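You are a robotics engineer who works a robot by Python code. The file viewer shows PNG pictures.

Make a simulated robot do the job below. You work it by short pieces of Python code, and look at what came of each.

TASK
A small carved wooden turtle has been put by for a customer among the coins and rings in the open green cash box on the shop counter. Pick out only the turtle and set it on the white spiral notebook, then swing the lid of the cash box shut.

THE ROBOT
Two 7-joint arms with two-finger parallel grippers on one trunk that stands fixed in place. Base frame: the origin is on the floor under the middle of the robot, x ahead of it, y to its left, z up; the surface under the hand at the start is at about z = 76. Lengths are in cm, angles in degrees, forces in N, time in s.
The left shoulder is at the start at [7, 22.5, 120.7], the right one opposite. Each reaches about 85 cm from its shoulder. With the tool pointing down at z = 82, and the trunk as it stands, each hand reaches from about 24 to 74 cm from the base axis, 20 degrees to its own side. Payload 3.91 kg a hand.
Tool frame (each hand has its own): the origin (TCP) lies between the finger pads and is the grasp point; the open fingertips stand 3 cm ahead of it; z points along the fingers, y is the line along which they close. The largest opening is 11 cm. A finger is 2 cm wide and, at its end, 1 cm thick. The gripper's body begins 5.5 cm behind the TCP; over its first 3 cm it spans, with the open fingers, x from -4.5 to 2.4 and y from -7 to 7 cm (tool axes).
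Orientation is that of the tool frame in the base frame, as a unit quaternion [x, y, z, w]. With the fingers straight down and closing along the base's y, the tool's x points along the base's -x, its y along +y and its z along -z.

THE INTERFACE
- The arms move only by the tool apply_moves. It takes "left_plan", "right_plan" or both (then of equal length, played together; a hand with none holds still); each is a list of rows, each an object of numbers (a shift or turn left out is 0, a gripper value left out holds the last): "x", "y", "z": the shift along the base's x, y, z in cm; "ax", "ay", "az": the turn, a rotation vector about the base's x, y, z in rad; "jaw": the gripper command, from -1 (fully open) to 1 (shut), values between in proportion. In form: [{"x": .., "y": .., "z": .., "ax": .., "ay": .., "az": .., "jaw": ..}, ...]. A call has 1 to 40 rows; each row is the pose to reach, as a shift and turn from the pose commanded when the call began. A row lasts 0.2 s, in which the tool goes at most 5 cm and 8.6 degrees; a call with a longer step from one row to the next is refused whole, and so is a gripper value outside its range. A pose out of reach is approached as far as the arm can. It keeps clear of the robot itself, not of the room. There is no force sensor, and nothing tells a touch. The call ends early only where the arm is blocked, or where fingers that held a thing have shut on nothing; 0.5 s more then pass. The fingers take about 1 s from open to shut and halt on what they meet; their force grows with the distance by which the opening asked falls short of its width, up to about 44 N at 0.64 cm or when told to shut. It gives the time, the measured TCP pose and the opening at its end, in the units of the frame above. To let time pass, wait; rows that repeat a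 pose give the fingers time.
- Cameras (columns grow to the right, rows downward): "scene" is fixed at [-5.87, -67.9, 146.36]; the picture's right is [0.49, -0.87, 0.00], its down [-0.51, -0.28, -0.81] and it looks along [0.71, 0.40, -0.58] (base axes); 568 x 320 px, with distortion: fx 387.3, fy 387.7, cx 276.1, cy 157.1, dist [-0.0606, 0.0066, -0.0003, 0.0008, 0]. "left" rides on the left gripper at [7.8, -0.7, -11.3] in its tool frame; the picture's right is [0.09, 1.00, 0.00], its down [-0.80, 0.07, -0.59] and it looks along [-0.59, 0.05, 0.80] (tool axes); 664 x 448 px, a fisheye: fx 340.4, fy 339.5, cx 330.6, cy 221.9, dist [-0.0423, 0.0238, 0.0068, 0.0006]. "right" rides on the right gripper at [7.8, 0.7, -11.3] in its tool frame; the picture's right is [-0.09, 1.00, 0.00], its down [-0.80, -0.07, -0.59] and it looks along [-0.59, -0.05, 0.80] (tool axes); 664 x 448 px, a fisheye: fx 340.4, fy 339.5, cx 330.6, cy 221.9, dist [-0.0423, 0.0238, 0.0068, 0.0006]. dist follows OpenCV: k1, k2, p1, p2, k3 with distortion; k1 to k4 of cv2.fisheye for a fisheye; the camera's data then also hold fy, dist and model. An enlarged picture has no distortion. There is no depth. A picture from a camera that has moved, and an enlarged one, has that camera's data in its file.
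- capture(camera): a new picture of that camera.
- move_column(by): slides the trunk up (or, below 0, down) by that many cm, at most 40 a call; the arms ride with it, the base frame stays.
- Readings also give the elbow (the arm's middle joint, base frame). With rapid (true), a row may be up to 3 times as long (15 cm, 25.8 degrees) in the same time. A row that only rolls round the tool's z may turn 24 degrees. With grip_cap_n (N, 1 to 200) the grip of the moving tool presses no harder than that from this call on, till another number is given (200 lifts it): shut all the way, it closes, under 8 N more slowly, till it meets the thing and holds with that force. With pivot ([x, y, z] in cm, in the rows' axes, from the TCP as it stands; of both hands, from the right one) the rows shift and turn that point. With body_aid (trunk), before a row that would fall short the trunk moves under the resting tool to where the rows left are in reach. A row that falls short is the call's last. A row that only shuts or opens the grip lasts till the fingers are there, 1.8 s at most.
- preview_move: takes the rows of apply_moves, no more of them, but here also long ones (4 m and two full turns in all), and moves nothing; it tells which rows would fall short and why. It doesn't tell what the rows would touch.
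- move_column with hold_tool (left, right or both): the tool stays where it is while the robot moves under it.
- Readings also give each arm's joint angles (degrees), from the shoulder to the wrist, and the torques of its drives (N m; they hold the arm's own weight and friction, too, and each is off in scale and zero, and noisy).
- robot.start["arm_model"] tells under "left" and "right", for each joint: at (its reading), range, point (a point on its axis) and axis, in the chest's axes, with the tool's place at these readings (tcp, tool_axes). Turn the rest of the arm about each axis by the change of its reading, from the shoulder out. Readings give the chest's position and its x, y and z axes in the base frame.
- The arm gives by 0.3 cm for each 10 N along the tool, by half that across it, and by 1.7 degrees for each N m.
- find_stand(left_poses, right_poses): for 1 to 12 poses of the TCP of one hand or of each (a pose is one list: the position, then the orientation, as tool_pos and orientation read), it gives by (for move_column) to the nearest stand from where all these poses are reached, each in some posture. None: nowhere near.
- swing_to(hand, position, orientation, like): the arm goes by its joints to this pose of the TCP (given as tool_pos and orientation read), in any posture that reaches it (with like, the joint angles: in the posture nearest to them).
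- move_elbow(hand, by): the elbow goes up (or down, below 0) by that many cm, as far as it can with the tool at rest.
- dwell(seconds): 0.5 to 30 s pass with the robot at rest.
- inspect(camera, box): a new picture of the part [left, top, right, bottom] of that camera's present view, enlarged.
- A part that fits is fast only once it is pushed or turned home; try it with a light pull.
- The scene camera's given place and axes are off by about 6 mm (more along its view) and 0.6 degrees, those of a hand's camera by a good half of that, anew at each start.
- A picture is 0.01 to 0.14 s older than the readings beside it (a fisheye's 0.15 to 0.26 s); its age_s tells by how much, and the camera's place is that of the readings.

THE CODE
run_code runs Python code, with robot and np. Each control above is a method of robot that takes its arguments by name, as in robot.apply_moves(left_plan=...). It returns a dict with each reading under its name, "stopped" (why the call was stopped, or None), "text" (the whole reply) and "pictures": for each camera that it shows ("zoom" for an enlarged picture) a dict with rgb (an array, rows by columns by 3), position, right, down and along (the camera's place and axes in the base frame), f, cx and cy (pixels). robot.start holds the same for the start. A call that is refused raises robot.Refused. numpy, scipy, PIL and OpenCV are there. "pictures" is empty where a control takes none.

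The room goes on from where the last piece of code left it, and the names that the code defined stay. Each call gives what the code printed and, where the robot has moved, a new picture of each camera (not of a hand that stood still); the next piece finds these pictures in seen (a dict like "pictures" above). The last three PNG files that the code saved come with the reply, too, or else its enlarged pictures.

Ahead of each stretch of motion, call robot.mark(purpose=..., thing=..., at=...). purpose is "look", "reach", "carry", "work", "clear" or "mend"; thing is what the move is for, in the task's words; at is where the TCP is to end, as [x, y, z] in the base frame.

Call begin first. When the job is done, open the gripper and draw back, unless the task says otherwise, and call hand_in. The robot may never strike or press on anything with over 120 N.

Request:
begin()

```text
The code runs in /workdir/runs/start0.
clock: 0.0
left_tool_pos: [44.08, -5.46, 122.43]
left_orientation: [-0.001, 1.0, 0.001, -0.001]
left_gripper_width: 10.98
left_joint angles: [162.9, -7.4, -135.9, 86.7, -25.5, 74.3, -160.5]
left_joint torques: [10.43, 6.71, 1.36, -7.54, -0.19, 0.0, -0.05]
left_elbow: [17.15, 17.51, 148.67]
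right_tool_pos: [40.59, -48.45, 119.02]
right_orientation: [0.0, 1.0, 0.001, 0.0]
right_gripper_width: 10.98
right_joint angles: [-4.8, 139.8, 1.9, 90.3, -83.9, 49.5, 96.3]
right_joint torques: [9.33, 11.14, 5.86, -4.86, -0.03, -0.12, 0.12]
right_elbow: [10.94, -41.51, 143.25]
trunk travel left (down, up): [-70.2, 23.8]
chest position: [0.34, -0.31, 120.66]
chest axes: [[1.0, 0.0, -0.0031], [0.0, 1.0, 0.0022], [0.0031, -0.0022, 1.0]]
at 0 s; pictures: scene, right, left
```

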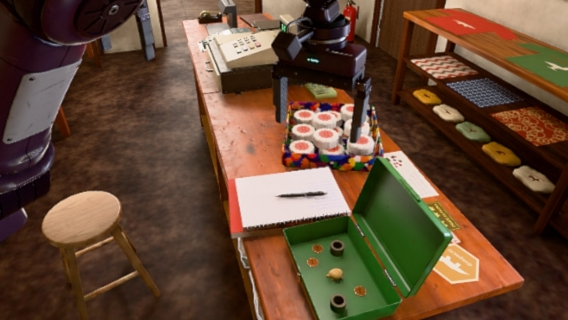

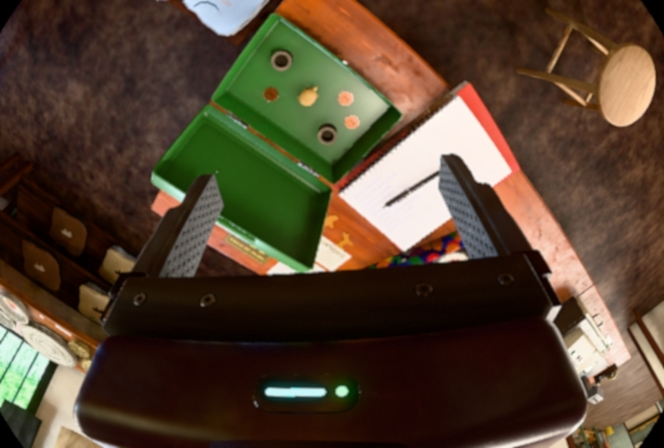

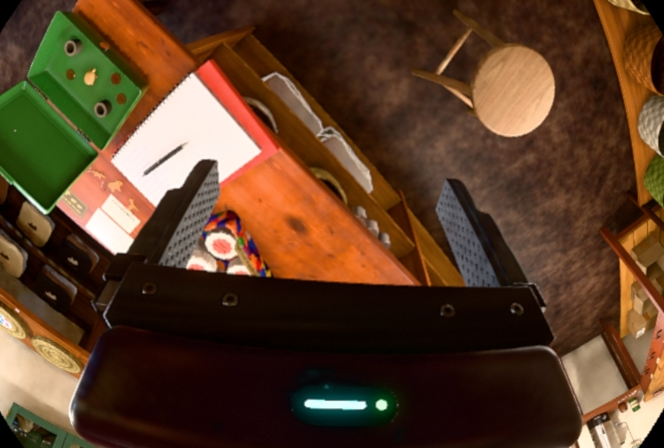

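```python
from PIL import Image
import cv2
print(robot.start.keys())
for k,p in robot.start['pictures'].items():
    print(k,{a:b for a,b in p.items() if a!='rgb'})
print(robot.start['arm_model'])
P0=robot.start['pictures']
z1=robot.inspect(camera='scene',box=[270,140,470,320])
z2=robot.inspect(camera='right',box=[140,0,420,280])
z3=robot.inspect(camera='right',box=[255,40,375,160])
for z in (z1,z2,z3):
    print(z['text']); p=z['pictures']['zoom']; print(p['rgb'].shape,{a:b for a,b in p.items() if a!='rgb'})
```

```text
dict_keys(['stopped', 'text', 'clock', 'left_tool_pos', 'left_orientation', 'left_gripper_width', 'left_joint angles', 'left_joint torques', 'left_elbow', 'right_tool_pos', 'right_orientation', 'right_gripper_width', 'right_joint angles', 'right_joint torques', 'right_elbow', 'trunk travel left (down, up)', 'chest position', 'chest axes', 'pictures', 'arm_model'])
scene {'position': array([ -5.87, -67.9 , 146.36]), 'right': array([ 0.4891, -0.8722,  0.    ]), 'down': array([-0.5056, -0.2835, -0.8148]), 'along': array([ 0.7107,  0.3985, -0.5797]), 'f': 387.3, 'cx': 276.1, 'cy': 157.1, 'fy': 387.7, 'dist': array([-0.0606,  0.0066, -0.0003,  0.0008,  0.    ]), 'model': 'radial', 'age_s': 0.04}
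right {'position': array([ 32.59, -47.39, 130.2 ]), 'right': array([8.94e-02, 9.96e-01, 9.00e-04]), 'down': array([ 0.8018, -0.0725,  0.5931]), 'along': array([ 0.5909, -0.0523, -0.8051]), 'f': 340.4, 'cx': 330.6, 'cy': 221.9, 'fy': 339.5, 'dist': array([-0.0423,  0.0238,  0.0068,  0.0006]), 'model': 'fisheye', 'age_s': 0.227}
left {'position': array([ 36.18,  -6.31, 133.68]), 'right': array([-0.0871,  0.9962,  0.0023]), 'down': array([0.8022, 0.0687, 0.5931]), 'along': array([ 0.5907,  0.0534, -0.8052]), 'f': 340.4, 'cx': 330.6, 'cy': 221.9, 'fy': 339.5, 'dist': array([-0.0423,  0.0238,  0.0068,  0.0006]), 'model': 'fisheye', 'age_s': 0.223}
{'left': {'at': [162.93, -7.4, -135.93, 86.72, -25.52, 74.33, -160.54], 'range': [[-66.0, 170.0], [-23.0, 147.0], [-147.0, 147.0], [2.0, 144.0], [-84.0, 84.0], [-115.0, 115.0], [-172.0, 172.0]], 'point': [[6.62, 15.76, 0.01], [6.62, 22.76, -0.01], [9.21, 21.62, 8.53], [16.58, 17.58, 27.88], [36.37, -2.44, 23.03], [43.19, -4.85, 21.04], [43.22, -4.87, 15.54]], 'axis': [[0.0, -1.0, 0.0022], [-0.9569, 0.0006, 0.2905], [-0.2881, 0.1267, -0.9492], [0.6925, 0.7122, -0.1151], [-0.2497, 0.0869, -0.9644], [0.3333, 0.9428, -0.0013], [-0.0052, 0.0033, 1.0]], 'slides': [False, False, False, False, False, False, False], 'tcp': [43.29, -4.92, 2.04], 'tool_axes': [[-1.0, 0.0001, -0.0052], [0.0001, 1.0, -0.0033], [0.0052, -0.0033, -1.0]]}, 'right': {'at': [-4.82, 139.8, 1.88, 90.27, -83.89, 49.45, 96.29], 'range': [[-66.0, 170.0], [-23.0, 147.0], [-147.0, 147.0], [2.0, 144.0], [-84.0, 84.0], [-115.0, 115.0], [-172.0, 172.0]], 'point': [[6.62, -15.24, 0.07], [6.62, -22.24, 0.09], [7.18, -28.03, 6.95], [10.47, -41.5, 22.85], [39.03, -41.99, 22.57], [39.68, -47.67, 17.72], [39.72, -47.69, 12.22]], 'axis': [[0.0, -1.0, 0.0022], [-0.9967, 0.0002, 0.0809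], [0.0618, -0.6438, 0.7627], [0.0194, 0.7648, 0.644], [0.0664, -0.6437, 0.7624], [0.994, 0.1093, 0.0057], [0.0061, -0.0033, -1.0]], 'slides': [False, False, False, False, False, False, False], 'tcp': [39.8, -47.73, -1.28], 'tool_axes': [[-1.0, 0.0004, -0.0061], [0.0004, 1.0, -0.0033], [0.0061, -0.0033, -1.0]]}}
1.73 times; it has an f, cx and cy of its own
(319, 568, 3) {'position': array([ -5.87, -67.9 , 146.36]), 'right': array([ 0.4891, -0.8722,  0.    ]), 'down': array([-0.5056, -0.2835, -0.8148]), 'along': array([ 0.7107,  0.3985, -0.5797]), 'f': 670.6, 'cx': 117.2, 'cy': 29.9, 'age_s': 0.04}
1.77 times; it has an f, cx and cy of its own
(664, 664, 3) {'position': array([ 32.59, -47.39, 130.2 ]), 'right': array([8.94e-02, 9.96e-01, 9.00e-04]), 'down': array([ 0.8018, -0.0725,  0.5931]), 'along': array([ 0.5909, -0.0523, -0.8051]), 'f': 601.5, 'cx': 468.4, 'cy': 545.6, 'age_s': 0.227}
4.55 times; it has an f, cx and cy of its own
(664, 664, 3) {'position': array([ 32.59, -47.39, 130.2 ]), 'right': array([8.94e-02, 9.96e-01, 9.00e-04]), 'down': array([ 0.8018, -0.0725,  0.5931]), 'along': array([ 0.5909, -0.0523, -0.8051]), 'f': 1548.2, 'cx': 414.8, 'cy': 950.2, 'age_s': 0.227}
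at 0 s; pictures: 002_zoom.png, 003_zoom.png, 004_zoom.png
```

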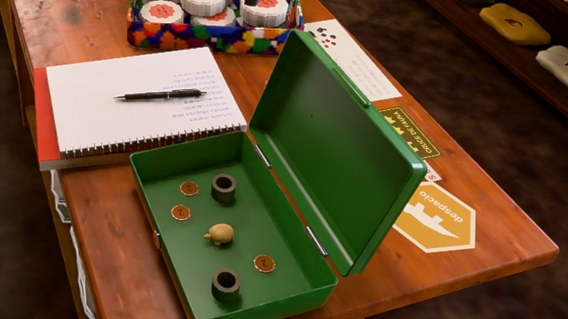

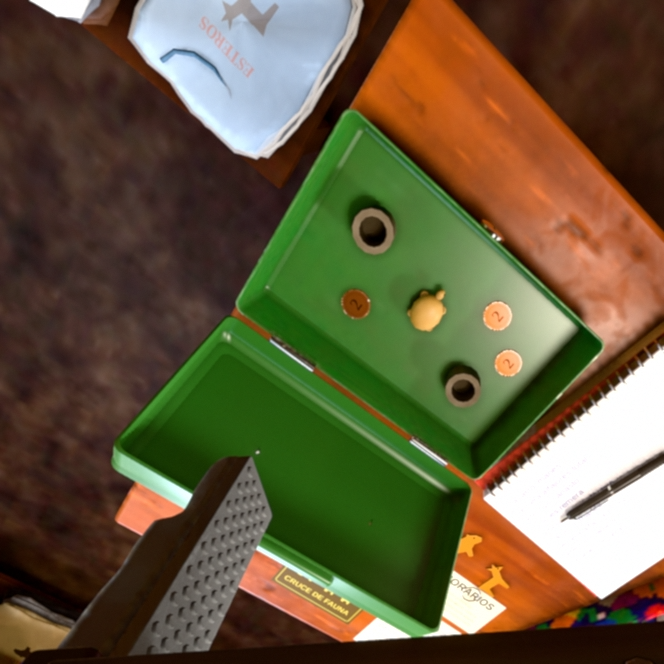

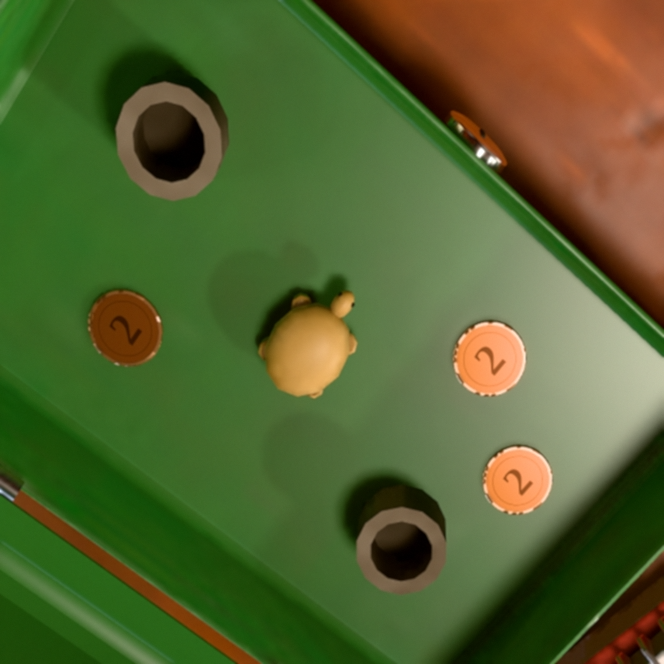

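```python
ZS=z1['pictures']['zoom'];ZR=z2['pictures']['zoom'];ZR2=z3['pictures']['zoom']
ZL=robot.inspect(camera='left',box=[0,0,230,230])['pictures']['zoom']
ZS2=robot.inspect(camera='scene',box=[275,210,415,320])['pictures']['zoom']
ZS3=robot.inspect(camera='scene',box=[305,250,365,300])['pictures']['zoom']
for p in (ZL,ZS2,ZS3): print(p['rgb'].shape,{a:b for a,b in p.items() if a!='rgb'})
```

```text
(664, 664, 3) {'position': array([ 36.18,  -6.31, 133.68]), 'right': array([-0.0871,  0.9962,  0.0023]), 'down': array([0.8022, 0.0687, 0.5931]), 'along': array([ 0.5907,  0.0534, -0.8052]), 'f': 304.3, 'cx': 652.6, 'cy': 652.6, 'age_s': 0.223}
(319, 568, 3) {'position': array([ -5.87, -67.9 , 146.36]), 'right': array([ 0.4891, -0.8722,  0.    ]), 'down': array([-0.5056, -0.2835, -0.8148]), 'along': array([ 0.7107,  0.3985, -0.5797]), 'f': 1094.4, 'cx': 85.8, 'cy': -149.5, 'age_s': 0.04}
(319, 568, 3) {'position': array([ -5.87, -67.9 , 146.36]), 'right': array([ 0.4891, -0.8722,  0.    ]), 'down': array([-0.5056, -0.2835, -0.8148]), 'along': array([ 0.7107,  0.3985, -0.5797]), 'f': 2412.6, 'cx': -86.2, 'cy': -580.6, 'age_s': 0.04}
at 0 s; pictures: 005_zoom.png, 006_zoom.png, 007_zoom.png
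```

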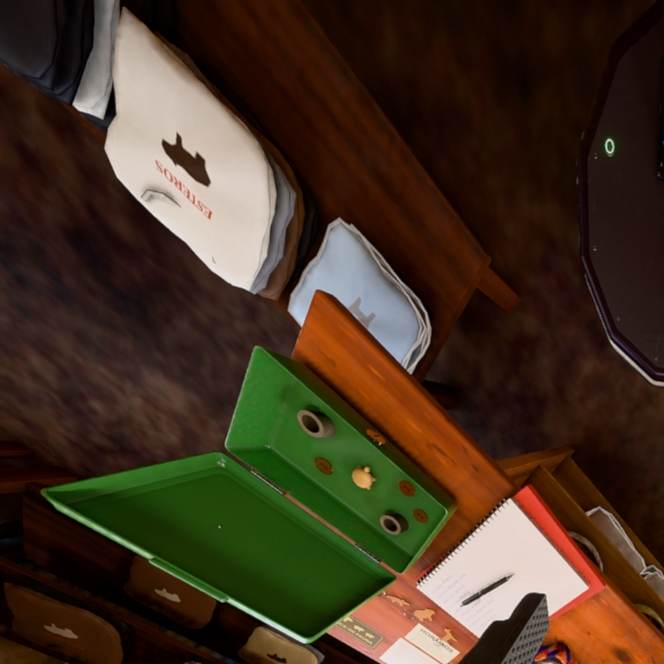

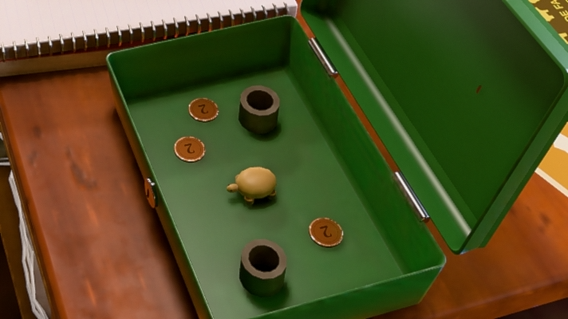

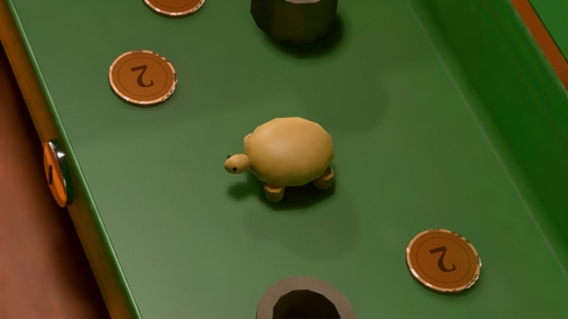

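```python
np.set_printoptions(precision=2,suppress=True)
def ray(p,uv):
    u,v=uv
    if 'dist' in p:
        K=np.array([[p['f'],0,p['cx']],[0,p['fy'],p['cy']],[0,0,1]])
        pt=np.array([[[u,v]]],float)
        if p['model']=='fisheye': x,y=cv2.fisheye.undistortPoints(pt,K,np.array(p['dist']))[0,0]
        else: x,y=cv2.undistortPoints(pt,K,np.array(p['dist']))[0,0]
    else: x,y=(u-p['cx'])/p['f'],(v-p['cy'])/p['f']
    d=p['right']*x+p['down']*y+p['along']
    return np.array(p['position'],float),d/np.linalg.norm(d)
def tri(*obs):
    A=np.zeros((3,3));b=np.zeros(3);R=[]
    for p,uv in obs:
        o,d=ray(p,uv);M=np.eye(3)-np.outer(d,d);A+=M;b+=M@o;R.append((o,M))
    X=np.linalg.solve(A,b)
    return X,np.array([np.linalg.norm(M@(X-o)) for o,M in R])
def onz(p,uv,z):
    o,d=ray(p,uv);return o+d*(z-o[2])/d[2]
def proj(p,X):
    v=np.array(X,float)-p['position'];c=np.array([v@p['right'],v@p['down'],v@p['along']])
    if 'dist' in p:
        K=np.array([[p['f'],0,p['cx']],[0,p['fy'],p['cy']],[0,0,1]])
        if p['model']=='fisheye': return cv2.fisheye.projectPoints(c.reshape(1,1,3),np.zeros(3),np.zeros(3),K,np.array(p['dist']))[0].ravel()
        return cv2.projectPoints(c.reshape(1,1,3),np.zeros(3),np.zeros(3),K,np.array(p['dist']))[0].ravel()
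    return np.array([p['cx']+p['f']*c[0]/c[2],p['cy']+p['f']*c[1]/c[2]])
pts={
'turtle':[(ZS3,(289,151)),(ZR2,(307,350)),(ZL,(362,478))],
'head':[(ZS3,(236,164)),(ZR2,(343,304)),(ZL,(367,469))],
'coinA':[(ZS3,(443,260)),(ZR2,(125,327)),(ZL,(323,465))],
'coinB':[(ZS3,(143,77)),(ZR2,(490,358)),(ZL,(407,488))],
'coinC':[(ZS2,(203,109)),(ZR2,(517,480)),(ZL,(420,516))],
'ring1':[(ZS2,(263,258)),(ZR2,(169,141)),(ZL,(310,423))],
'ring2':[(ZS2,(259,99)),(ZR2,(401,550)),(ZL,(390,524))],
'box FL (front, notebook side)':[(ZS2,(108,54)),(ZR,(603,345)),(ZL,(456,503))],
'box BL':[(ZS2,(294,16)),(ZR,(476,479)),(ZL,(402,574))],
'box BR':[(ZS2,(445,262)),(ZR,(236,307)),(ZL,(225,447))],
'box FR':[(ZR,(350,109)),(ZL,(256,346))],
'lid tip L':[(ZS,(293,31)),(ZR,(432,630)),(ZL,(309,642))],
'lid tip R':[(ZS,(417,166)),(ZR,(114,446)),(ZL,(43,491))],
'lid base R':[(ZS,(346,276)),(ZR,(230,316)),(ZL,(220,453))],
'lid base L':[(ZS,(249,126)),(ZR,(471,486)),(ZL,(396,577))],
'hinge1':[(ZS2,(412,196)),(ZR,(292,354)),(ZL,(267,482))],
'hinge2':[(ZS2,(323,57)),(ZR,(429,451)),(ZL,(368,553))],
'pen tip':[(ZS,(114,98)),(ZR,(561,521)),(ZL,(461,605))],
'lock':[(ZS3,(54,172)),(ZR2,(477,139)),(ZL,(376,437))],
}
T={}
for k,o in pts.items():
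    X,e=tri(*o);T[k]=X;print(k,X,e, tri(*o[:2])[0])
ZN=robot.inspect(camera='scene',box=[220,155,360,245])['pictures']['zoom']
ZNR=robot.inspect(camera='right',box=[330,70,530,270])['pictures']['zoom']
ZNL=robot.inspect(camera='left',box=[100,45,290,235])['pictures']['zoom']
```

```text
turtle [ 46.85 -52.64  77.03] [0.56 0.47 0.13] [ 46.97 -52.64  76.95]
head [ 45.49 -51.25  77.02] [0.54 0.44 0.15] [ 45.61 -51.26  76.93]
coinA [ 45.72 -58.66  76.3 ] [0.61 0.46 0.23] [ 45.91 -58.69  76.17]
coinB [ 47.91 -46.58  76.18] [0.61 0.48 0.17] [ 47.94 -46.62  76.29]
coinC [ 52.16 -45.87  76.3 ] [0.55 0.48 0.09] [ 52.18 -45.89  76.34]
ring1 [ 40.06 -55.8   78.34] [0.56 0.41 0.21] [ 40.18 -55.83  78.32]
ring2 [ 53.46 -50.08  78.42] [0.58 0.43 0.21] [ 53.58 -50.1   78.43]
box FL (front, notebook side) [ 49.68 -37.71  79.96] [1.22 0.13 1.29] [ 49.47 -38.38  81.54]
box BL [ 61.49 -49.71  80.69] [0.68 0.57 0.17] [ 61.78 -49.69  80.46]
box BR [ 43.91 -67.1   81.01] [0.53 0.38 0.28] [ 44.18 -67.17  80.77]
box FR [ 32.28 -55.11  81.48] [0.03 0.03] [ 32.28 -55.11  81.48]
lid tip L [ 65.04 -53.35  97.11] [0.22 0.44 0.27] [ 65.36 -53.3   96.67]
lid tip R [ 47.53 -70.69  97.36] [0.76 0.43 0.41] [ 47.81 -70.77  97.34]
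lid base R [ 44.57 -67.67  81.58] [0.65 0.51 0.2 ] [ 44.74 -67.71  81.47]
lid base L [ 61.65 -50.16  81.73] [0.67 0.56 0.16] [ 61.79 -50.17  81.67]
hinge1 [ 47.93 -63.68  81.25] [0.52 0.46 0.19] [ 48.24 -63.73  80.88]
hinge2 [ 57.84 -53.63  81.13] [0.54 0.46 0.16] [ 58.18 -53.62  80.79]
pen tip [ 60.67 -37.06  85.79] [6.64 5.31 2.81] [ 50.85 -40.61  95.57]
lock [ 40.79 -46.56  78.96] [0.49 0.4  0.11] [ 40.78 -46.6   79.13]
at 0 s; pictures: 008_zoom.png, 009_zoom.png, 010_zoom.png
```

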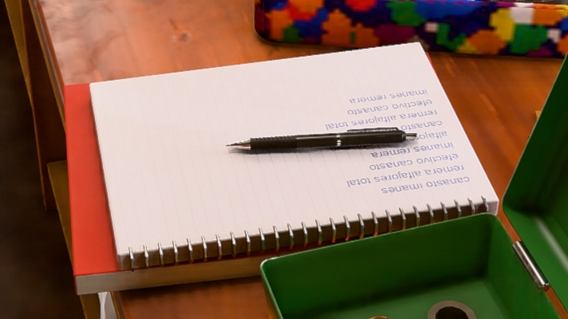

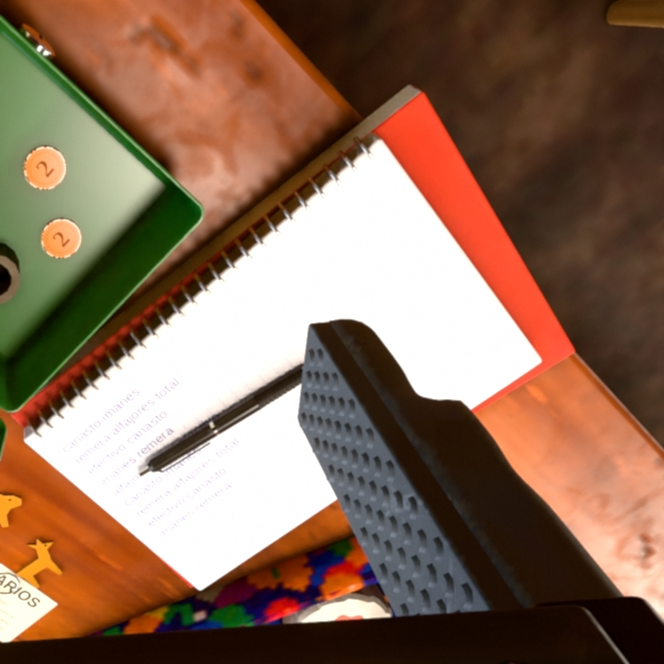

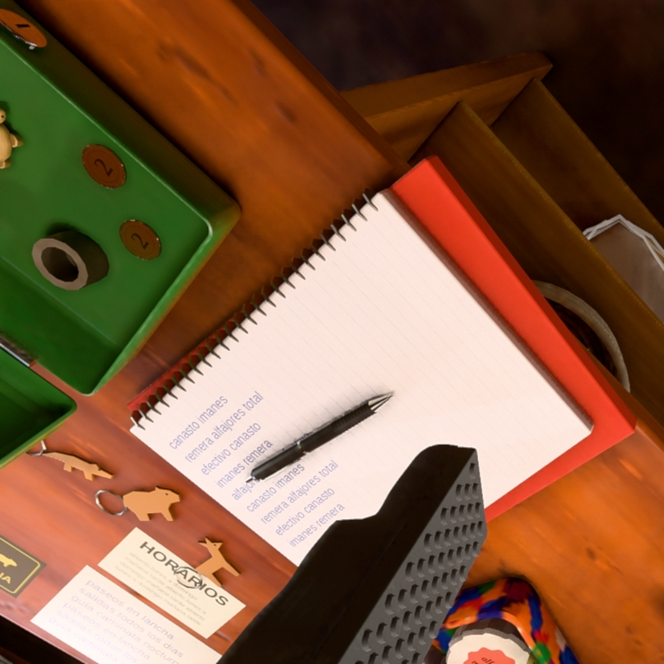

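```python
pts={
'nb front spiral':[(ZN,(117,256)),(ZNR,(381,139)),(ZNL,(382,192))],
'nb front far':[(ZN,(90,84)),(ZNR,(542,361)),(ZNL,(591,432))],
'nb back spiral':[(ZN,(498,200)),(ZNR,(24,437)),(ZNL,(131,430))],
'nb back far':[(ZN,(419,42)),(ZNR,(198,590))],
'pen tip':[(ZN,(226,146)),(ZNL,(394,392))],
'pen end':[(ZN,(417,135)),(ZNR,(139,471)),(ZNL,(247,480))],
'red front spiral':[(ZN,(74,276)),(ZNR,(423,92)),(ZNL,(435,155))],
}
for k,o in pts.items():
    X,e=tri(*o);T[k]=X;print(k,X,e, tri(*o[:2])[0], tri(*o[-2:])[0])
for uv in [(307,350),(343,304),(271,380),(262,350),(352,345),(301,298),(316,395),(282,318),(340,372),(326,311),(290,392)]:
    print(uv,onz(ZR2,uv,77.2))
a=robot.inspect(camera='right',box=[288,76,330,118])['pictures']['zoom']
b=robot.inspect(camera='scene',box=[320,264,352,284])['pictures']['zoom']
c=robot.inspect(camera='left',box=[70,57,110,97])['pictures']['zoom']
TZ=(a,b,c)
for p in TZ: print(p['f'],p['cx'],p['cy'])
```

```text
nb front spiral [ 47.26 -28.39  79.02] [0.52 0.47 0.06] [ 47.06 -28.6   79.42] [ 47.03 -28.13  79.45]
nb front far [ 61.72 -16.3   79.17] [0.58 0.57 0.09] [ 60.88 -17.04  80.2 ] [ 61.33 -16.12  79.73]
nb back spiral [ 64.52 -49.09  79.16] [0.61 0.56 0.05] [ 64.45 -49.12  79.29] [ 64.08 -48.67  79.52]
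nb back far [ 79.2  -36.94  79.13] [0.5 0.5] [ 79.2  -36.94  79.13] [ 79.2  -36.94  79.13]
pen tip [ 60.17 -29.9   79.34] [0.29 0.29] [ 60.17 -29.9   79.34] [ 60.17 -29.9   79.34]
pen end [ 67.52 -41.55  79.8 ] [0.62 0.59 0.04] [ 67.31 -41.63  80.07] [ 67.05 -41.17  80.19]
red front spiral [ 45.5  -25.71  77.11] [0.7  0.41 0.32] [ 45.2  -26.25  78.05] [ 45.23 -25.41  77.29]
(307, 350) [ 46.61 -52.18  77.2 ]
(343, 304) [ 45.28 -50.83  77.2 ]
(271, 380) [ 47.47 -53.51  77.2 ]
(262, 350) [ 46.48 -53.66  77.2 ]
(352, 345) [ 46.59 -50.68  77.2 ]
(301, 298) [ 44.98 -52.16  77.2 ]
(316, 395) [ 48.09 -52.07  77.2 ]
(282, 318) [ 45.54 -52.86  77.2 ]
(340, 372) [ 47.41 -51.18  77.2 ]
(326, 311) [ 45.45 -51.4   77.2 ]
(290, 392) [ 47.91 -52.93  77.2 ]
2477.0 501.7 1300.7
5713.1 -605.8 -1575.8
2307.8 2557.9 1681.0
at 0 s; pictures: 011_zoom.png, 012_zoom.png, 013_zoom.png
```

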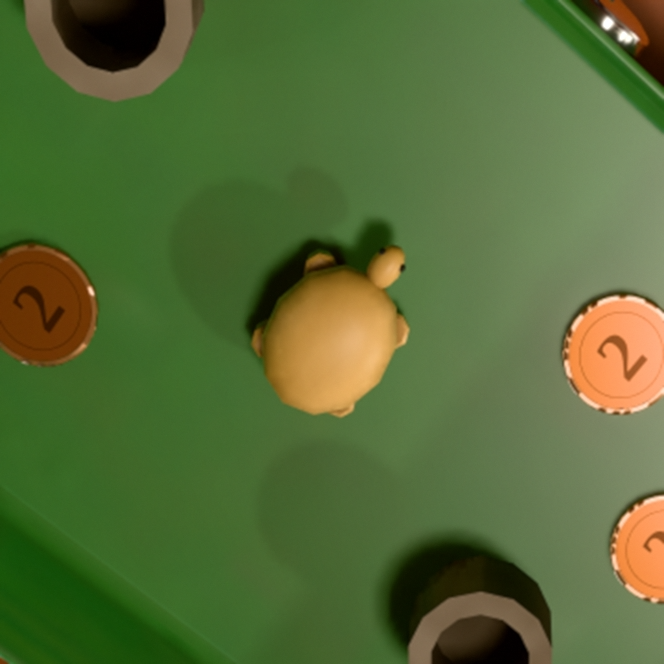

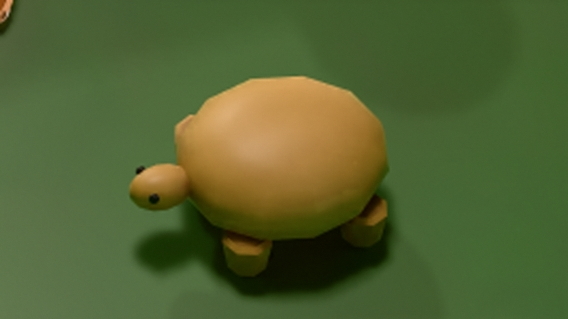

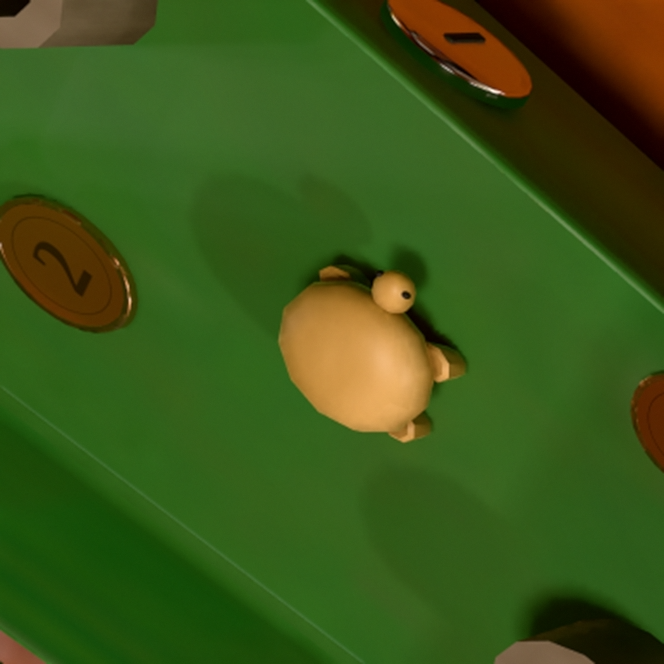

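```python
LS=robot.inspect(camera='scene',box=[360,150,470,250])['pictures']['zoom']
LR=robot.inspect(camera='right',box=[145,140,325,280])['pictures']['zoom']
LS2=robot.inspect(camera='scene',box=[385,215,465,305])['pictures']['zoom']
for p in (LS,LR,LS2): print(p['rgb'].shape,p['f'],p['cx'],p['cy'])
```

```text
(319, 568, 3) 1214.5 -157.4 22.4
(664, 664, 3) 1082.5 681.8 377.1
(319, 568, 3) 1327.4 -234.6 -199.4
at 0 s; pictures: 014_zoom.png, 015_zoom.png, 016_zoom.png
```

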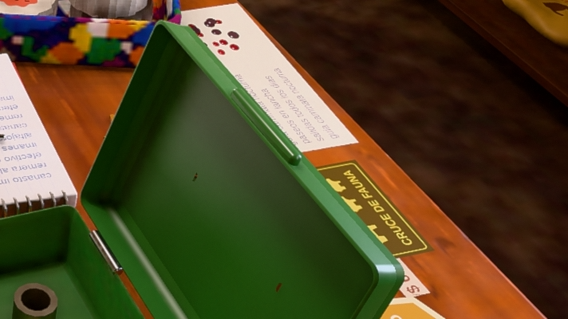

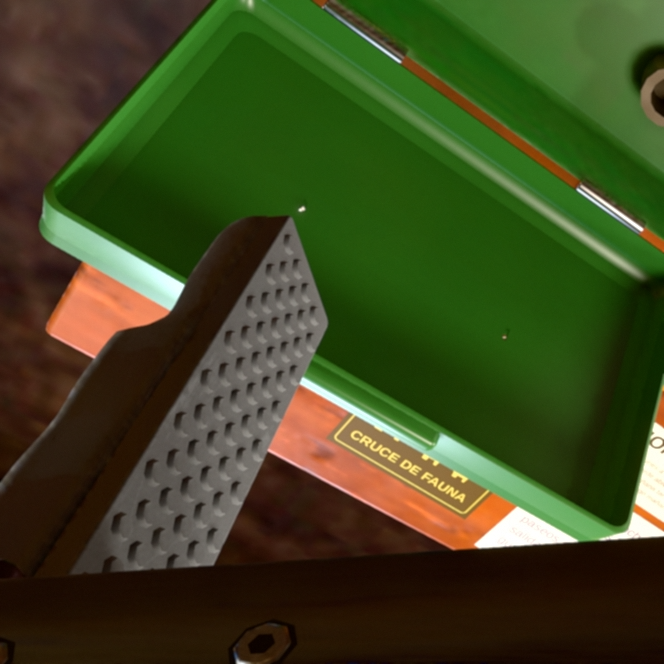

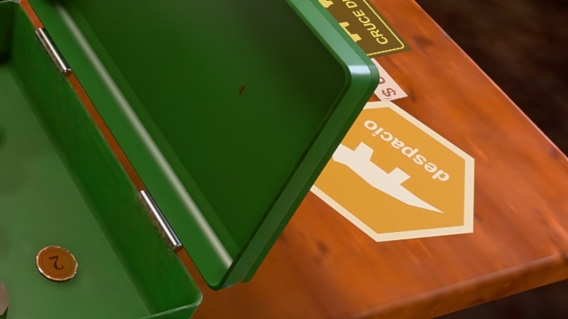

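```python
TS=robot.inspect(camera='scene',box=[390,168,430,208])['pictures']['zoom']
TR=robot.inspect(camera='right',box=[200,200,275,260])['pictures']['zoom']
TL=robot.inspect(camera='left',box=[0,140,70,220])['pictures']['zoom']
for p in (TS,TR,TL): print(p['rgb'].shape,p['f'],p['cx'],p['cy'])
```

```text
(319, 568, 3) 3058.4 -781.3 -86.9
(664, 664, 3) 2477.0 1041.8 268.8
(664, 664, 3) 1174.9 1820.2 562.0
at 0 s; pictures: 017_zoom.png, 018_zoom.png, 019_zoom.png
```

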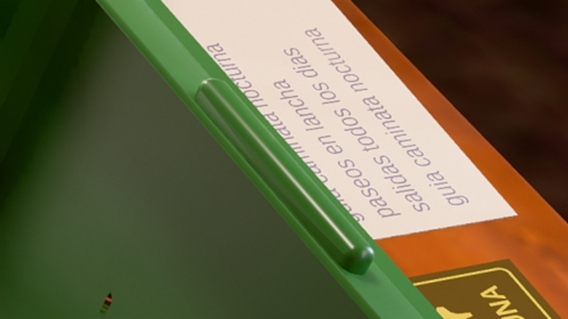

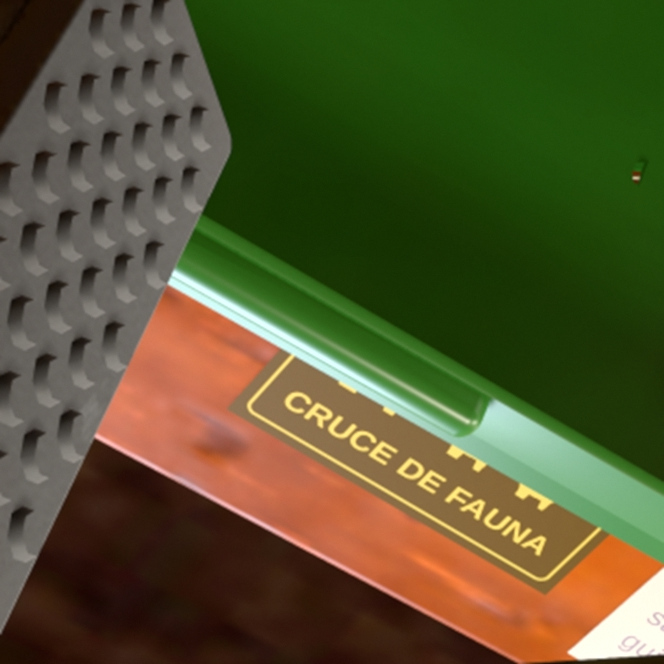

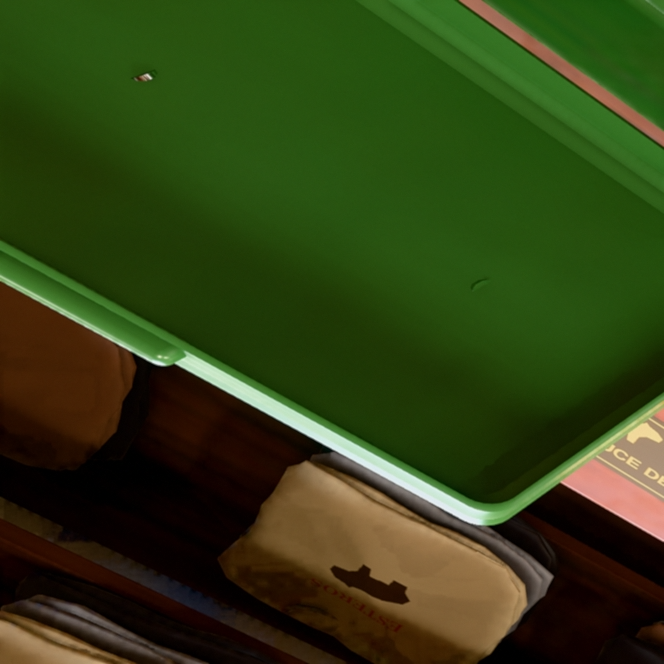

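```python
from scipy.spatial.transform import Rotation as Rot, Slerp
from scipy.optimize import least_squares
OBS={
'turtle':[('s',TZ[1],(282,158)),('r',TZ[0],(330,341)),('l',TZ[2],(357,356))],
'head':[('s',TZ[1],(160,187)),('r',TZ[0],(386,266)),('l',TZ[2],(394,292))],
'coinA':[('s',ZS3,(443,260)),('r',ZR2,(125,327)),('l',ZL,(323,465))],
'coinB':[('s',ZS3,(143,76)),('r',ZR2,(490,358)),('l',ZNL,(103,166))],
'coinC':[('s',ZS2,(203,109)),('r',ZR2,(517,480)),('l',ZNL,(139,239))],
'ring1':[('s',ZS2,(263,258)),('r',ZR2,(169,141)),('l',ZL,(310,423))],
'ring2':[('s',ZS2,(259,99)),('r',ZR2,(401,550)),('l',ZNL,(60,263))],
'hinge1':[('s',LS2,(160,220)),('r',LR,(365,33)),('l',ZL,(267,482))],
'hinge2':[('s',LS2,(53,51)),('r',LR,(611,209)),('l',ZL,(368,553))],
'rivet1':[('s',LS,(279,288)),('r',LR,(302,209)),('l',TL,(144,77))],
'rivet2':[('s',TS,(107,301)),('r',TR,(637,175)),('l',TL,(480,286))],
'nb1':[('s',ZN,(117,256)),('r',ZNR,(381,139)),('l',ZNL,(382,192))],
'nb2':[('s',ZN,(90,84)),('r',ZNR,(542,361)),('l',ZNL,(591,432))],
'nb3':[('s',ZN,(498,200)),('r',ZNR,(24,437)),('l',ZNL,(131,430))],
'pen end':[('s',ZN,(417,135)),('r',ZNR,(139,471)),('l',ZNL,(247,480))],
'pen tip':[('s',ZN,(226,146)),('l',ZNL,(394,392))],
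'tabL':[('s',TS,(209,81)),('r',TR,(471,430)),('l',TL,(166,362))],
'tabR':[('s',TS,(362,250)),('l',ZL,(149,559))],
}
def corr(p,c):
    M=np.c_[p['right'],p['down'],p['along']]
    M2=M@Rot.from_rotvec(c[3:]).as_matrix()
    q=dict(p);q['position']=p['position']+M@c[:3];q['right'],q['down'],q['along']=M2.T
    return q
def ba(OBS):
    names=list(OBS);X0=np.array([tri(*[(p,uv) for _,p,uv in OBS[k]])[0] for k in names])
    sig={'s':np.r_[.4,.4,.7,[np.radians(.4)]*3],'r':np.r_[.22,.22,.35,[np.radians(.22)]*3],'l':np.r_[.22,.22,.35,[np.radians(.22)]*3]}
    def f(x):
        C=dict(zip('srl',x[:18].reshape(3,6)));X=x[18:].reshape(-1,3);r=[]
        for k,Xk in zip(names,X):
            for c,p,uv in OBS[k]:
                o,d=ray(corr(p,C[c]),uv);v=Xk-o;r+=list((v-d*(v@d))/0.05)
        for c in 'srl': r+=list(C[c]/sig[c])
        return np.array(r)
    s=least_squares(f,np.r_[np.zeros(18),X0.ravel()],loss='soft_l1',f_scale=2)
    cov=np.linalg.inv(s.jac.T@s.jac);sd=np.sqrt(np.diag(cov))[18:].reshape(-1,3)
    C=dict(zip('srl',s.x[:18].reshape(3,6)));X=dict(zip(names,s.x[18:].reshape(-1,3)))
    for c in C: print(c,C[c][:3],np.degrees(C[c][3:]))
    for k,e in zip(names,sd): print(k,X[k],'sd',e,tri(*[(corr(p,C[c]),uv) for c,p,uv in OBS[k]])[1])
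    return C,X
C,X=ba(OBS)
U=X['hinge2']-X['hinge1'];U[2]=0;U/=np.linalg.norm(U);W=np.array([-U[1],U[0],0]);Z=np.array([0,0,1.]);H=(X['hinge1']+X['hinge2'])/2
print(U,H,np.degrees(np.arctan2(U[1],U[0])))
bx=lambda P:np.array([(P-H)@U,(P-H)@W,(P-H)@Z])
for k in X: print(k,bx(X[k]))
R0=Rot.from_quat([0,1,0,0])
def Rz(a): return Rot.from_euler('z',a,degrees=True)
p0=np.array(robot.start['right_tool_pos'])
def row(p,R,p0,R0_,jaw=None):
    d=np.array(p)-p0;rv=(R*R0_.inv()).as_rotvec()
    r=dict(x=float(d[0]),y=float(d[1]),z=float(d[2]),ax=float(rv[0]),ay=float(rv[1]),az=float(rv[2]))
    if jaw is not None:r['jaw']=float(jaw)
    return r
Rg=Rz(-45)*R0;Rl=Rz(45)*R0
tilt=lambda a:Rot.from_rotvec(-U*np.radians(a))*Rl
print(tilt(45).as_matrix())
seq=[([46.7,-52.4,88],Rg),([46.7,-52.4,79.6],Rg),([46.7,-52.4,90],Rg),([57.9,-26.3,90],Rg),([57.9,-26.3,82.7],Rg),([57.9,-26.3,92],Rg),([57,-62,106],Rl),([57,-62,99],Rl),([45,-51,96],tilt(25)),([38,-44,85],tilt(50))]
print(robot.preview_move(right_plan=[row(p,R,p0,R0) for p,R in seq])['text'])
```

```text
s [ 0.3  -0.32  0.06] [-0.14 -0.51  0.69]
r [ 0.06 -0.14 -0.09] [-0.38 -0.3   0.13]
l [-0.03  0.01  0.08] [ 0.06  0.14 -0.15]
turtle [ 46.84 -52.39  77.04] sd [0.3  0.31 0.54] [0.02 0.02 0.01]
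head [ 45.5  -51.04  77.06] sd [0.29 0.3  0.53] [0.01 0.03 0.04]
coinA [ 45.7  -58.41  76.35] sd [0.3  0.34 0.55] [0.03 0.02 0.04]
coinB [ 47.89 -46.36  76.36] sd [0.3  0.28 0.54] [0.03 0.04 0.02]
coinC [ 52.1  -45.65  76.38] sd [0.32 0.28 0.55] [0.01 0.02 0.01]
ring1 [ 40.04 -55.55  78.42] sd [0.27 0.32 0.52] [0.02 0.01 0.02]
ring2 [ 53.5  -49.85  78.4 ] sd [0.32 0.3  0.53] [0.04 0.04 0.04]
hinge1 [ 47.9  -63.42  81.28] sd [0.3  0.36 0.51] [0.08 0.06 0.05]
hinge2 [ 57.86 -53.43  81.13] sd [0.35 0.31 0.52] [0.05 0.11 0.06]
rivet1 [ 52.71 -65.63  88.76] sd [0.32 0.37 0.46] [0.09 0.06 0.04]
rivet2 [ 60.08 -58.22  88.79] sd [0.35 0.33 0.46] [0.04 0.04 0.02]
nb1 [ 47.25 -28.18  79.16] sd [0.29 0.23 0.52] [0.04 0.02 0.03]
nb2 [ 61.71 -16.12  79.28] sd [0.38 0.25 0.58] [0.05 0.04 0.03]
nb3 [ 64.52 -48.89  79.15] sd [0.39 0.3  0.54] [0.06 0.12 0.06]
pen end [ 67.53 -41.36  79.79] sd [0.41 0.27 0.54] [0.07 0.1  0.04]
pen tip [ 59.81 -29.47  79.74] sd [0.36 0.24 0.54] [0.06 0.06]
tabL [ 59.03 -59.71  97.84] sd [0.33 0.32 0.39] [0.03 0.02 0.03]
tabR [ 54.04 -64.48  97.97] sd [0.31 0.35 0.39] [0.1 0.1]
[0.71 0.71 0.  ] [ 52.88 -58.42  81.21] 45.09764496999341
turtle [ 0.01  8.54 -4.17]
head [ 0.02 10.44 -4.15]
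coinA [-5.06  5.09 -4.86]
coinB [ 5.02 12.05 -4.85]
coinC [ 8.5   9.57 -4.83]
ring1 [-7.03 11.11 -2.78]
ring2 [ 6.51  5.61 -2.81]
hinge1 [-7.05 -0.    0.07]
hinge2 [ 7.05 -0.   -0.07]
rivet1 [-5.22 -4.98  7.55]
rivet2 [ 5.23 -4.96  7.59]
nb1 [17.44 25.34 -2.05]
nb2 [36.2  23.61 -1.93]
nb3 [14.97 -1.52 -2.05]
pen end [22.43  1.67 -1.42]
pen tip [25.4  15.52 -1.46]
tabL [ 3.43 -5.26 16.63]
tabR [-3.47 -5.1  16.76]
[[-0.71 -0.5   0.5 ]
 [-0.71  0.5  -0.5 ]
 [-0.   -0.71 -0.71]]
right hand would fall short: row 4, 5, 6, 7 (row 4: joint 1, 7 at its end (1 is at the shoulder); short by 8.4 cm and 0.0 degrees; another posture of the arm reaches the last pose; with body_aid the robot looks for a place from which the rows are in reach)
at 0 s; pictures: scene
```

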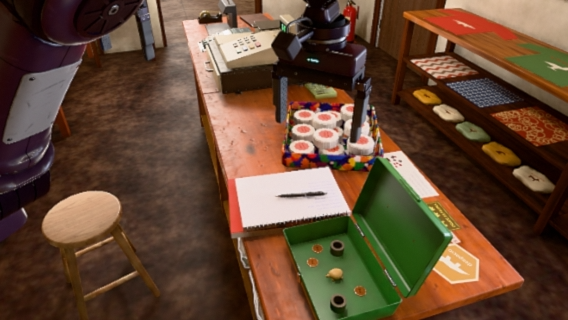

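```python
AM=robot.start['arm_model']['right']
def fk(q,chest=np.array([0.34,-0.31,120.66]),CA=np.array(robot.start['chest axes']).T):
    R=np.eye(3);t=np.zeros(3);pts=[]
    for i in range(7):
        a=np.array(AM['axis'][i]);a=a/np.linalg.norm(a);p=np.array(AM['point'][i])
        pts.append(chest+CA@(R@p+t))
        Ri=Rot.from_rotvec(a*np.radians(q[i]-AM['at'][i])).as_matrix()
        t=R@(p-Ri@p)+t;R=R@Ri
    return chest+CA@(R@np.array(AM['tcp'])+t),CA@R@np.array(AM['tool_axes']).T,np.array(pts)
print(fk(AM['at']))
def pv(seq,p=p0,R=R0):
    return robot.preview_move(right_plan=[row(a,b,p,R) for a,b in seq])['text'].split('\n')[0]
for yaw in (-20,0,20,45):
    Rp=Rz(yaw)*R0
    seq=[([46.7,-52.4,88],Rg),([46.7,-52.4,79.6],Rg),([46.7,-52.4,90],Rg),([57.9,-26.3,90],Rp),([57.9,-26.3,82.7],Rp),([57.9,-26.3,92],Rp),([57,-62,106],Rl),([57,-62,99],Rl),([45,-51,96],tilt(25)),([38,-44,85],tilt(50))]
    print(yaw,pv(seq))
    print(robot.find_stand(right_poses=[list(map(float,p))+list(map(float,R.as_quat())) for p,R in seq])['text'])
```

```text
(array([ 40.14, -48.04, 119.15]), array([[-1.,  0.,  0.],
       [ 0.,  1., -0.],
       [-0., -0., -1.]]), array([[  6.96, -15.55, 120.68],
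       [  6.96, -22.55, 120.68],
       [  7.54, -28.36, 127.53],
       [ 10.88, -41.86, 143.39],
       [ 39.44, -42.35, 143.02],
       [ 40.07, -48.02, 138.15],
       [ 40.1 , -48.03, 132.65]]))
-20 right hand would fall short: row 4, 5, 6, 7 (row 4: joint 1, 2 at its end (1 is at the shoulder); short by 2.9 cm and 2.0 degrees; another posture of the arm reaches the last pose; with body_aid the robot looks for a place from which the rows are in reach)
by: None
0 right hand would fall short: row 4, 5, 6, 7 (row 4: joint 1, 2 at its end (1 is at the shoulder); short by 2.9 cm and 4.0 degrees; another posture of the arm reaches the last pose; with body_aid the robot looks for a place from which the rows are in reach)
by: None
20 right hand would fall short: row 4, 5, 6, 7 (row 4: joint 1, 2 at its end (1 is at the shoulder); short by 3.5 cm and 7.0 degrees; another posture of the arm reaches the last pose; with body_aid the robot looks for a place from which the rows are in reach)
by: None
45 right hand would fall short: row 4, 5, 6, 7, 8 (row 4: joint 1, 2 at its end (1 is at the shoulder); short by 3.5 cm and 11.0 degrees; another posture of the arm reaches the last pose; with body_aid the robot looks for a place from which the rows are in reach)
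by: None
at 0 s; pictures: scene
```

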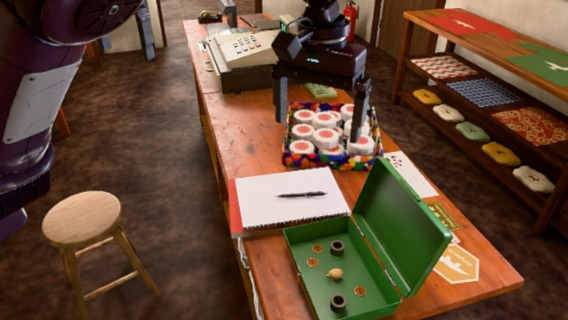

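```python
LIM=np.array(AM['range'])
def ik(p,R,q0,dz=0,wq=0.002):
    Rm=R.as_matrix();ch=np.array([0.34,-0.31,120.66+dz])
    def f(q):
        a,b,_=fk(q,ch)
        return np.r_[a-p,30*Rot.from_matrix(b@Rm.T).as_rotvec(),wq*(q-q0)]
    s=least_squares(f,np.clip(q0,LIM[:,0]+1,LIM[:,1]-1),bounds=(LIM[:,0],LIM[:,1]),max_nfev=60)
    return s.x,np.linalg.norm(s.fun[:6]),fk(s.x,ch)[2][3]
np.set_printoptions(precision=1,suppress=True,linewidth=160)
seq=[([46.7,-52.4,105],Rz(-25)*R0),([46.7,-52.4,90],Rg),([46.7,-52.4,79.6],Rg),([46.7,-52.4,90],Rg),([57.9,-26.3,90],Rz(-10)*R0),([57.9,-26.3,82.7],Rz(-10)*R0),([53,-45,100],tilt(10)),([55,-60,104],tilt(22)),([55,-60,99],tilt(22)),([45,-51,96],tilt(30)),([38,-44,85],tilt(45))]
for dz in (0,-10,-20):
  for q in (np.array(AM['at']),np.array([50,45,-40,60,0,60,-60.]),np.array([90,50,-90,60,0,60,-100.])):
    print('dz',dz,q)
    for p,R in seq:
        q,e,el=ik(np.array(p),R,q,dz);print('  ',p,q,round(e,2),el)
```

```text
0] [  85.5   34.4 -147.     2.    84.   115.  -172. ] 11.97 [ 32.1 -38.6 117. ]
   [55, -60, 104] [  92.4   44.8 -147.     2.    84.   115.  -172. ] 16.27 [ 29.  -42.9 119.9]
   [55, -60, 99] [  88.4   44.4 -147.     2.    84.   115.  -172. ] 17.44 [ 29.1 -42.8 118.4]
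   [45, -51, 96] [  83.9   42.6 -147.     2.    84.   115.  -172. ] 23.78 [ 29.5 -42.  116.6]
   [38, -44, 85] [  74.    38.7 -147.     2.    84.   115.  -172. ] 36.55 [ 29.6 -40.5 112.4]
dz 0 [  90.   50.  -90.   60.    0.   60. -100.]
   [46.7, -52.4, 105] [  86.9   45.8 -147.     2.    84.   115.  -115.3] 9.71 [ 28.5 -43.3 117.8]
   [46.7, -52.4, 90] [  73.3   44.  -147.     2.    84.   110.7  -95.2] 9.44 [ 27.9 -42.6 112.7]
   [46.7, -52.4, 79.6] [  63.2   44.5 -147.     2.    84.   100.5  -98.7] 12.65 [ 26.  -42.8 109.2]
   [46.7, -52.4, 90] [  73.3   44.  -147.     2.    84.   110.7  -95.2] 9.44 [ 27.9 -42.6 112.7]
   [57.9, -26.3, 90] [  77.5   13.6 -147.     2.    84.   115.   -98.9] 9.89 [ 35.3 -28.6 112.7]
   [57.9, -26.3, 82.7] [  72.7   13.6 -147.     2.    84.   115.   -99.2] 12.65 [ 34.6 -28.5 110.4]
   [53, -45, 100] [  85.5   34.4 -147.     2.    84.   115.  -172. ] 11.97 [ 32.1 -38.6 117. ]
   [55, -60, 104] [  92.4   44.8 -147.     2.    84.   115.  -172. ] 16.27 [ 29.  -42.9 119.9]
   [55, -60, 99] [  88.4   44.4 -147.     2.    84.   115.  -172. ] 17.44 [ 29.1 -42.8 118.4]
   [45, -51, 96] [  83.9   42.6 -147.     2.    84.   115.  -172. ] 23.78 [ 29.5 -42.  116.6]
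   [38, -44, 85] [  74.    38.7 -147.     2.    84.   115.  -172. ] 36.55 [ 29.6 -40.5 112.4]
dz -10 [ -4.8 139.8   1.9  90.3 -83.9  49.5  96.3]
   [46.7, -52.4, 105] [-25.1 139.6   6.4  71.5 -79.3  50.1 116. ] 0.0 [ 18.5 -41.8 130.7]
   [46.7, -52.4, 90] [-35.1 124.7  13.   81.2 -67.   31.5 147.6] 0.0 [ 18.6 -46.9 123.8]
   [46.7, -52.4, 79.6] [-51.  122.3  16.3  80.  -54.   25.8 152.6] 0.0 [ 21.  -47.6 119.6]
   [46.7, -52.4, 90] [-35.1 124.8  12.9  81.2 -66.9  31.6 147.6] 0.0 [ 18.6 -46.9 123.9]
   [57.9, -26.3, 90] [-66.  147.   58.1  73.5 -78.1  24.3 137.4] 0.06 [ 31.2 -37.5 120.3]
   [57.9, -26.3, 82.7] [-66.  147.   45.3  80.1 -60.9  24.4 145.9] 1.28 [ 31.2 -37.7 119.9]
   [53, -45, 100] [-29.6 140.6  15.7  84.9 -64.   34.9  72.3] 0.0 [ 20.2 -41.2 130.2]
   [55, -60, 104] [-30.4 138.6   4.6  66.5 -56.3  33.6  57.3] 0.0 [ 20.1 -42.3 129.2]
   [55, -60, 99] [-32.9 134.9   5.5  70.4 -52.7  27.9  60.2] 0.0 [ 20.2 -43.7 127.5]
   [45, -51, 96] [ -1.9 131.4 -11.4 114.3 -51.5   2.7  77. ] 0.0 [  9.6 -45.3 130.1]
   [38, -44, 85] [-16.  123.3 -13.  137.4 -49.9 -43.4  95.4] 0.0 [ 13.3 -47.9 125.6]
dz -10 [ 50.  45. -40.  60.   0.  60. -60.]
   [46.7, -52.4, 105] [  96.3   46.6 -147.     2.2   84.   115.  -115.3] 12.93 [ 28.4 -43.6 111.4]
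   [46.7, -52.4, 90] [  82.5   45.  -147.     2.    84.   115.   -94.8] 8.79 [ 28.5 -43.  106.2]
   [46.7, -52.4, 79.6] [  72.9   44.  -147.     2.    84.   110.3  -95.3] 9.53 [ 27.8 -42.6 102.5]
   [46.7, -52.4, 90] [  82.5   45.  -147.     2.    84.   115.   -94.8] 8.79 [ 28.5 -43.  106.2]
   [57.9, -26.3, 90] [  84.8   13.6 -147.     2.    84.   115.   -98.3] 8.5 [ 36.1 -28.6 106.4]
   [57.9, -26.3, 82.7] [  79.4   13.6 -147.     2.    84.   115.   -98.8] 9.22 [ 35.6 -28.6 103.6]
   [53, -45, 100] [  94.   35. -147.    2.   84.  115. -172.] 12.05 [ 32.2 -38.9 110.8]
   [55, -60, 104] [ 100.8   45.1 -147.     2.    84.   115.  -172. ] 15.2 [ 28.8 -43.  113.1]
   [55, -60, 99] [  96.5   45.1 -147.     2.    84.   115.  -172. ] 15.52 [ 29.  -43.  111.5]
   [45, -51, 96] [  93.1   43.6 -147.     2.    84.   115.  -172. ] 22.58 [ 29.5 -42.4 110.2]
   [38, -44, 85] [  82.9   40.7 -147.     2.    84.   115.  -172. ] 35.09 [ 30.  -41.3 106.1]
dz -10 [  90.   50.  -90.   60.    0.   60. -100.]
   [46.7, -52.4, 105] [  96.3   46.6 -147.     2.2   84.   115.  -115.3] 12.93 [ 28.4 -43.6 111.4]
   [46.7, -52.4, 90] [  82.5   45.  -147.     2.    84.   115.   -94.8] 8.79 [ 28.5 -43.  106.2]
   [46.7, -52.4, 79.6] [  72.9   44.  -147.     2.    84.   110.3  -95.3] 9.53 [ 27.8 -42.6 102.5]
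   [46.7, -52.4, 90] [  82.5   45.  -147.     2.    84.   115.   -94.8] 8.79 [ 28.5 -43.  106.2]
   [57.9, -26.3, 90] [  84.8   13.6 -147.     2.    84.   115.   -98.3] 8.5 [ 36.1 -28.6 106.4]
   [57.9, -26.3, 82.7] [  79.4   13.6 -147.     2.    84.   115.   -98.8] 9.22 [ 35.6 -28.6 103.6]
   [53, -45, 100] [  94.   35. -147.    2.   84.  115. -172.] 12.05 [ 32.2 -38.9 110.8]
   [55, -60, 104] [ 100.8   45.1 -147.     2.    84.   115.  -172. ] 15.2 [ 28.8 -43.  113.1]
   [55, -60, 99] [  96.5   45.1 -147.     2.    84.   115.  -172. ] 15.52 [ 29.  -43.  111.5]
   [45, -51, 96] [  93.1   43.6 -147.     2.    84.   115.  -172. ] 22.58 [ 29.5 -42.4 110.2]
   [38, -44, 85] [  82.9   40.7 -147.     2.    84.   115.  -172. ] 35.09 [ 30.  -41.3 106.1]
dz -20 [ -4.8 139.8   1.9  90.3 -83.9  49.5  96.3]
   [46.7, -52.4, 105] [-19.6 147.    1.3  66.4 -84.   58.7 108.5] 2.98 [ 17.3 -38.8 123.7]
   [46.7, -52.4, 90] [-26.6 133.3   9.4  76.5 -75.6  42.4 141.2] 0.0 [ 18.  -44.2 118.4]
   [46.7, -52.4, 79.6] [-35.  125.5  11.4  81.7 -65.   32.2 148.7] 0.0 [ 18.7 -46.8 114.1]
   [46.7, -52.4, 90] [-26.5 133.3   9.2  76.6 -75.5  42.5 141.3] 0.0 [ 18.  -44.1 118.4]
   [57.9, -26.3, 90] [-53.8 147.   55.9  74.6 -84.   31.6 134.9] 1.67 [ 28.7 -37.5 115.2]
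   [57.9, -26.3, 82.7] [-65.6 147.   62.4  71.3 -83.7  23.6 134.6] 0.0 [ 31.1 -37.4 110.6]
   [53, -45, 100] [-29.3 144.1  25.   70.1 -84.   39.9  56.1] 0.0 [ 20.7 -39.4 121.4]
   [55, -60, 104] [-34.3 145.2  10.3  46.4 -73.2  43.7  40.4] 0.0 [ 22.6 -39.4 120.1]
   [55, -60, 99] [-32.3 139.   13.5  56.7 -69.2  34.4  46.5] 0.0 [ 20.9 -41.9 119. ]
   [45, -51, 96] [  5.2 126.5   2.4 107.3 -72.4   9.6  68.3] 0.0 [  7.3 -46.6 118.7]
   [38, -44, 85] [ 11.5 123.9 -13.6 142.2 -66.2 -25.2  94.6] 0.0 [  5.6 -47.7 117.1]
dz -20 [ 50.  45. -40.  60.   0.  60. -60.]
   [46.7, -52.4, 105] [ -29.5  147.   -26.7   48.6   84.   101.6 -110.9] 1.18 [ 20.7 -39.6 121.3]
   [46.7, -52.4, 90] [ -51.4  147.   -39.8   42.4   84.    75.9 -101.6] 6.06 [ 27.  -40.  114.7]
   [46.7, -52.4, 79.6] [ -66.   147.   -45.4   40.8   80.2   58.4 -109.7] 7.53 [ 29.8 -40.1 109.3]
   [46.7, -52.4, 90] [ -51.4  147.   -39.9   42.4   84.    75.9 -101.6] 6.06 [ 27.  -40.  114.7]
   [57.9, -26.3, 90] [-62.7 147.   26.4  43.2  84.  115.  -94.8] 12.59 [ 30.6 -38.1 110.8]
   [57.9, -26.3, 82.7] [-66.  147.   24.8  43.5  84.  115.  -95.9] 15.21 [ 31.1 -38.2 109.4]
   [53, -45, 100] [ -51.   147.     3.    31.2   84.   115.  -166.7] 6.47 [ 27.8 -38.8 115. ]
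   [55, -60, 104] [ -61.9  142.5  -11.9    2.    84.   100.9 -172. ] 6.35 [ 28.7 -41.1 110. ]
   [55, -60, 99] [ -64.4  144.8  -65.6    2.    84.    45.3 -172. ] 6.38 [ 28.5 -41.3 110.1]
   [45, -51, 96] [ -66.   143.     2.9    5.6   84.   115.  -172. ] 17.35 [ 29.7 -40.5 108.6]
   [38, -44, 85] [ -66.   147.   -37.2   13.5   84.    75.9 -172. ] 31.56 [ 30.  -39.9 109.2]
dz -20 [  90.   50.  -90.   60.    0.   60. -100.]
   [46.7, -52.4, 105] [ 106.7   45.4 -147.     2.    74.6  115.  -121.3] 16.48 [ 28.3 -43.2 105.4]
   [46.7, -52.4, 90] [  91.4   46.3 -147.     2.    84.   115.   -95.5] 11.18 [ 28.5 -43.5  99.5]
   [46.7, -52.4, 79.6] [  82.2   44.9 -147.     2.    84.   115.   -94.8] 8.75 [ 28.5 -43.   96. ]
   [46.7, -52.4, 90] [  91.4   46.3 -147.     2.    84.   115.   -95.5] 11.18 [ 28.5 -43.5  99.5]
   [57.9, -26.3, 90] [ 101.2   17.9 -147.    17.9   84.   115.   -93.3] 9.04 [ 35.6 -30.7 104.7]
   [57.9, -26.3, 82.7] [  86.9   13.6 -147.     2.    84.   115.   -98.1] 8.62 [ 36.2 -28.5  97.4]
   [53, -45, 100] [ 103.1   34.9 -147.     2.    84.   115.  -172. ] 13.5 [ 31.9 -38.8 104.8]
   [55, -60, 104] [ 109.4   44.5 -147.     2.    84.   115.  -172. ] 15.78 [ 28.4 -42.8 106.5]
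   [55, -60, 99] [ 105.1   44.9 -147.     2.    84.   115.  -172. ] 15.3 [ 28.7 -42.9 104.8]
   [45, -51, 96] [ 103.1   43.5 -147.     2.    84.   115.  -172. ] 22.1 [ 29.2 -42.4 104.1]
   [38, -44, 85] [  93.2   41.9 -147.     2.    84.   115.  -172. ] 34.12 [ 30.1 -41.8 100.3]
at 0 s; pictures: none, as the robot has not moved
```

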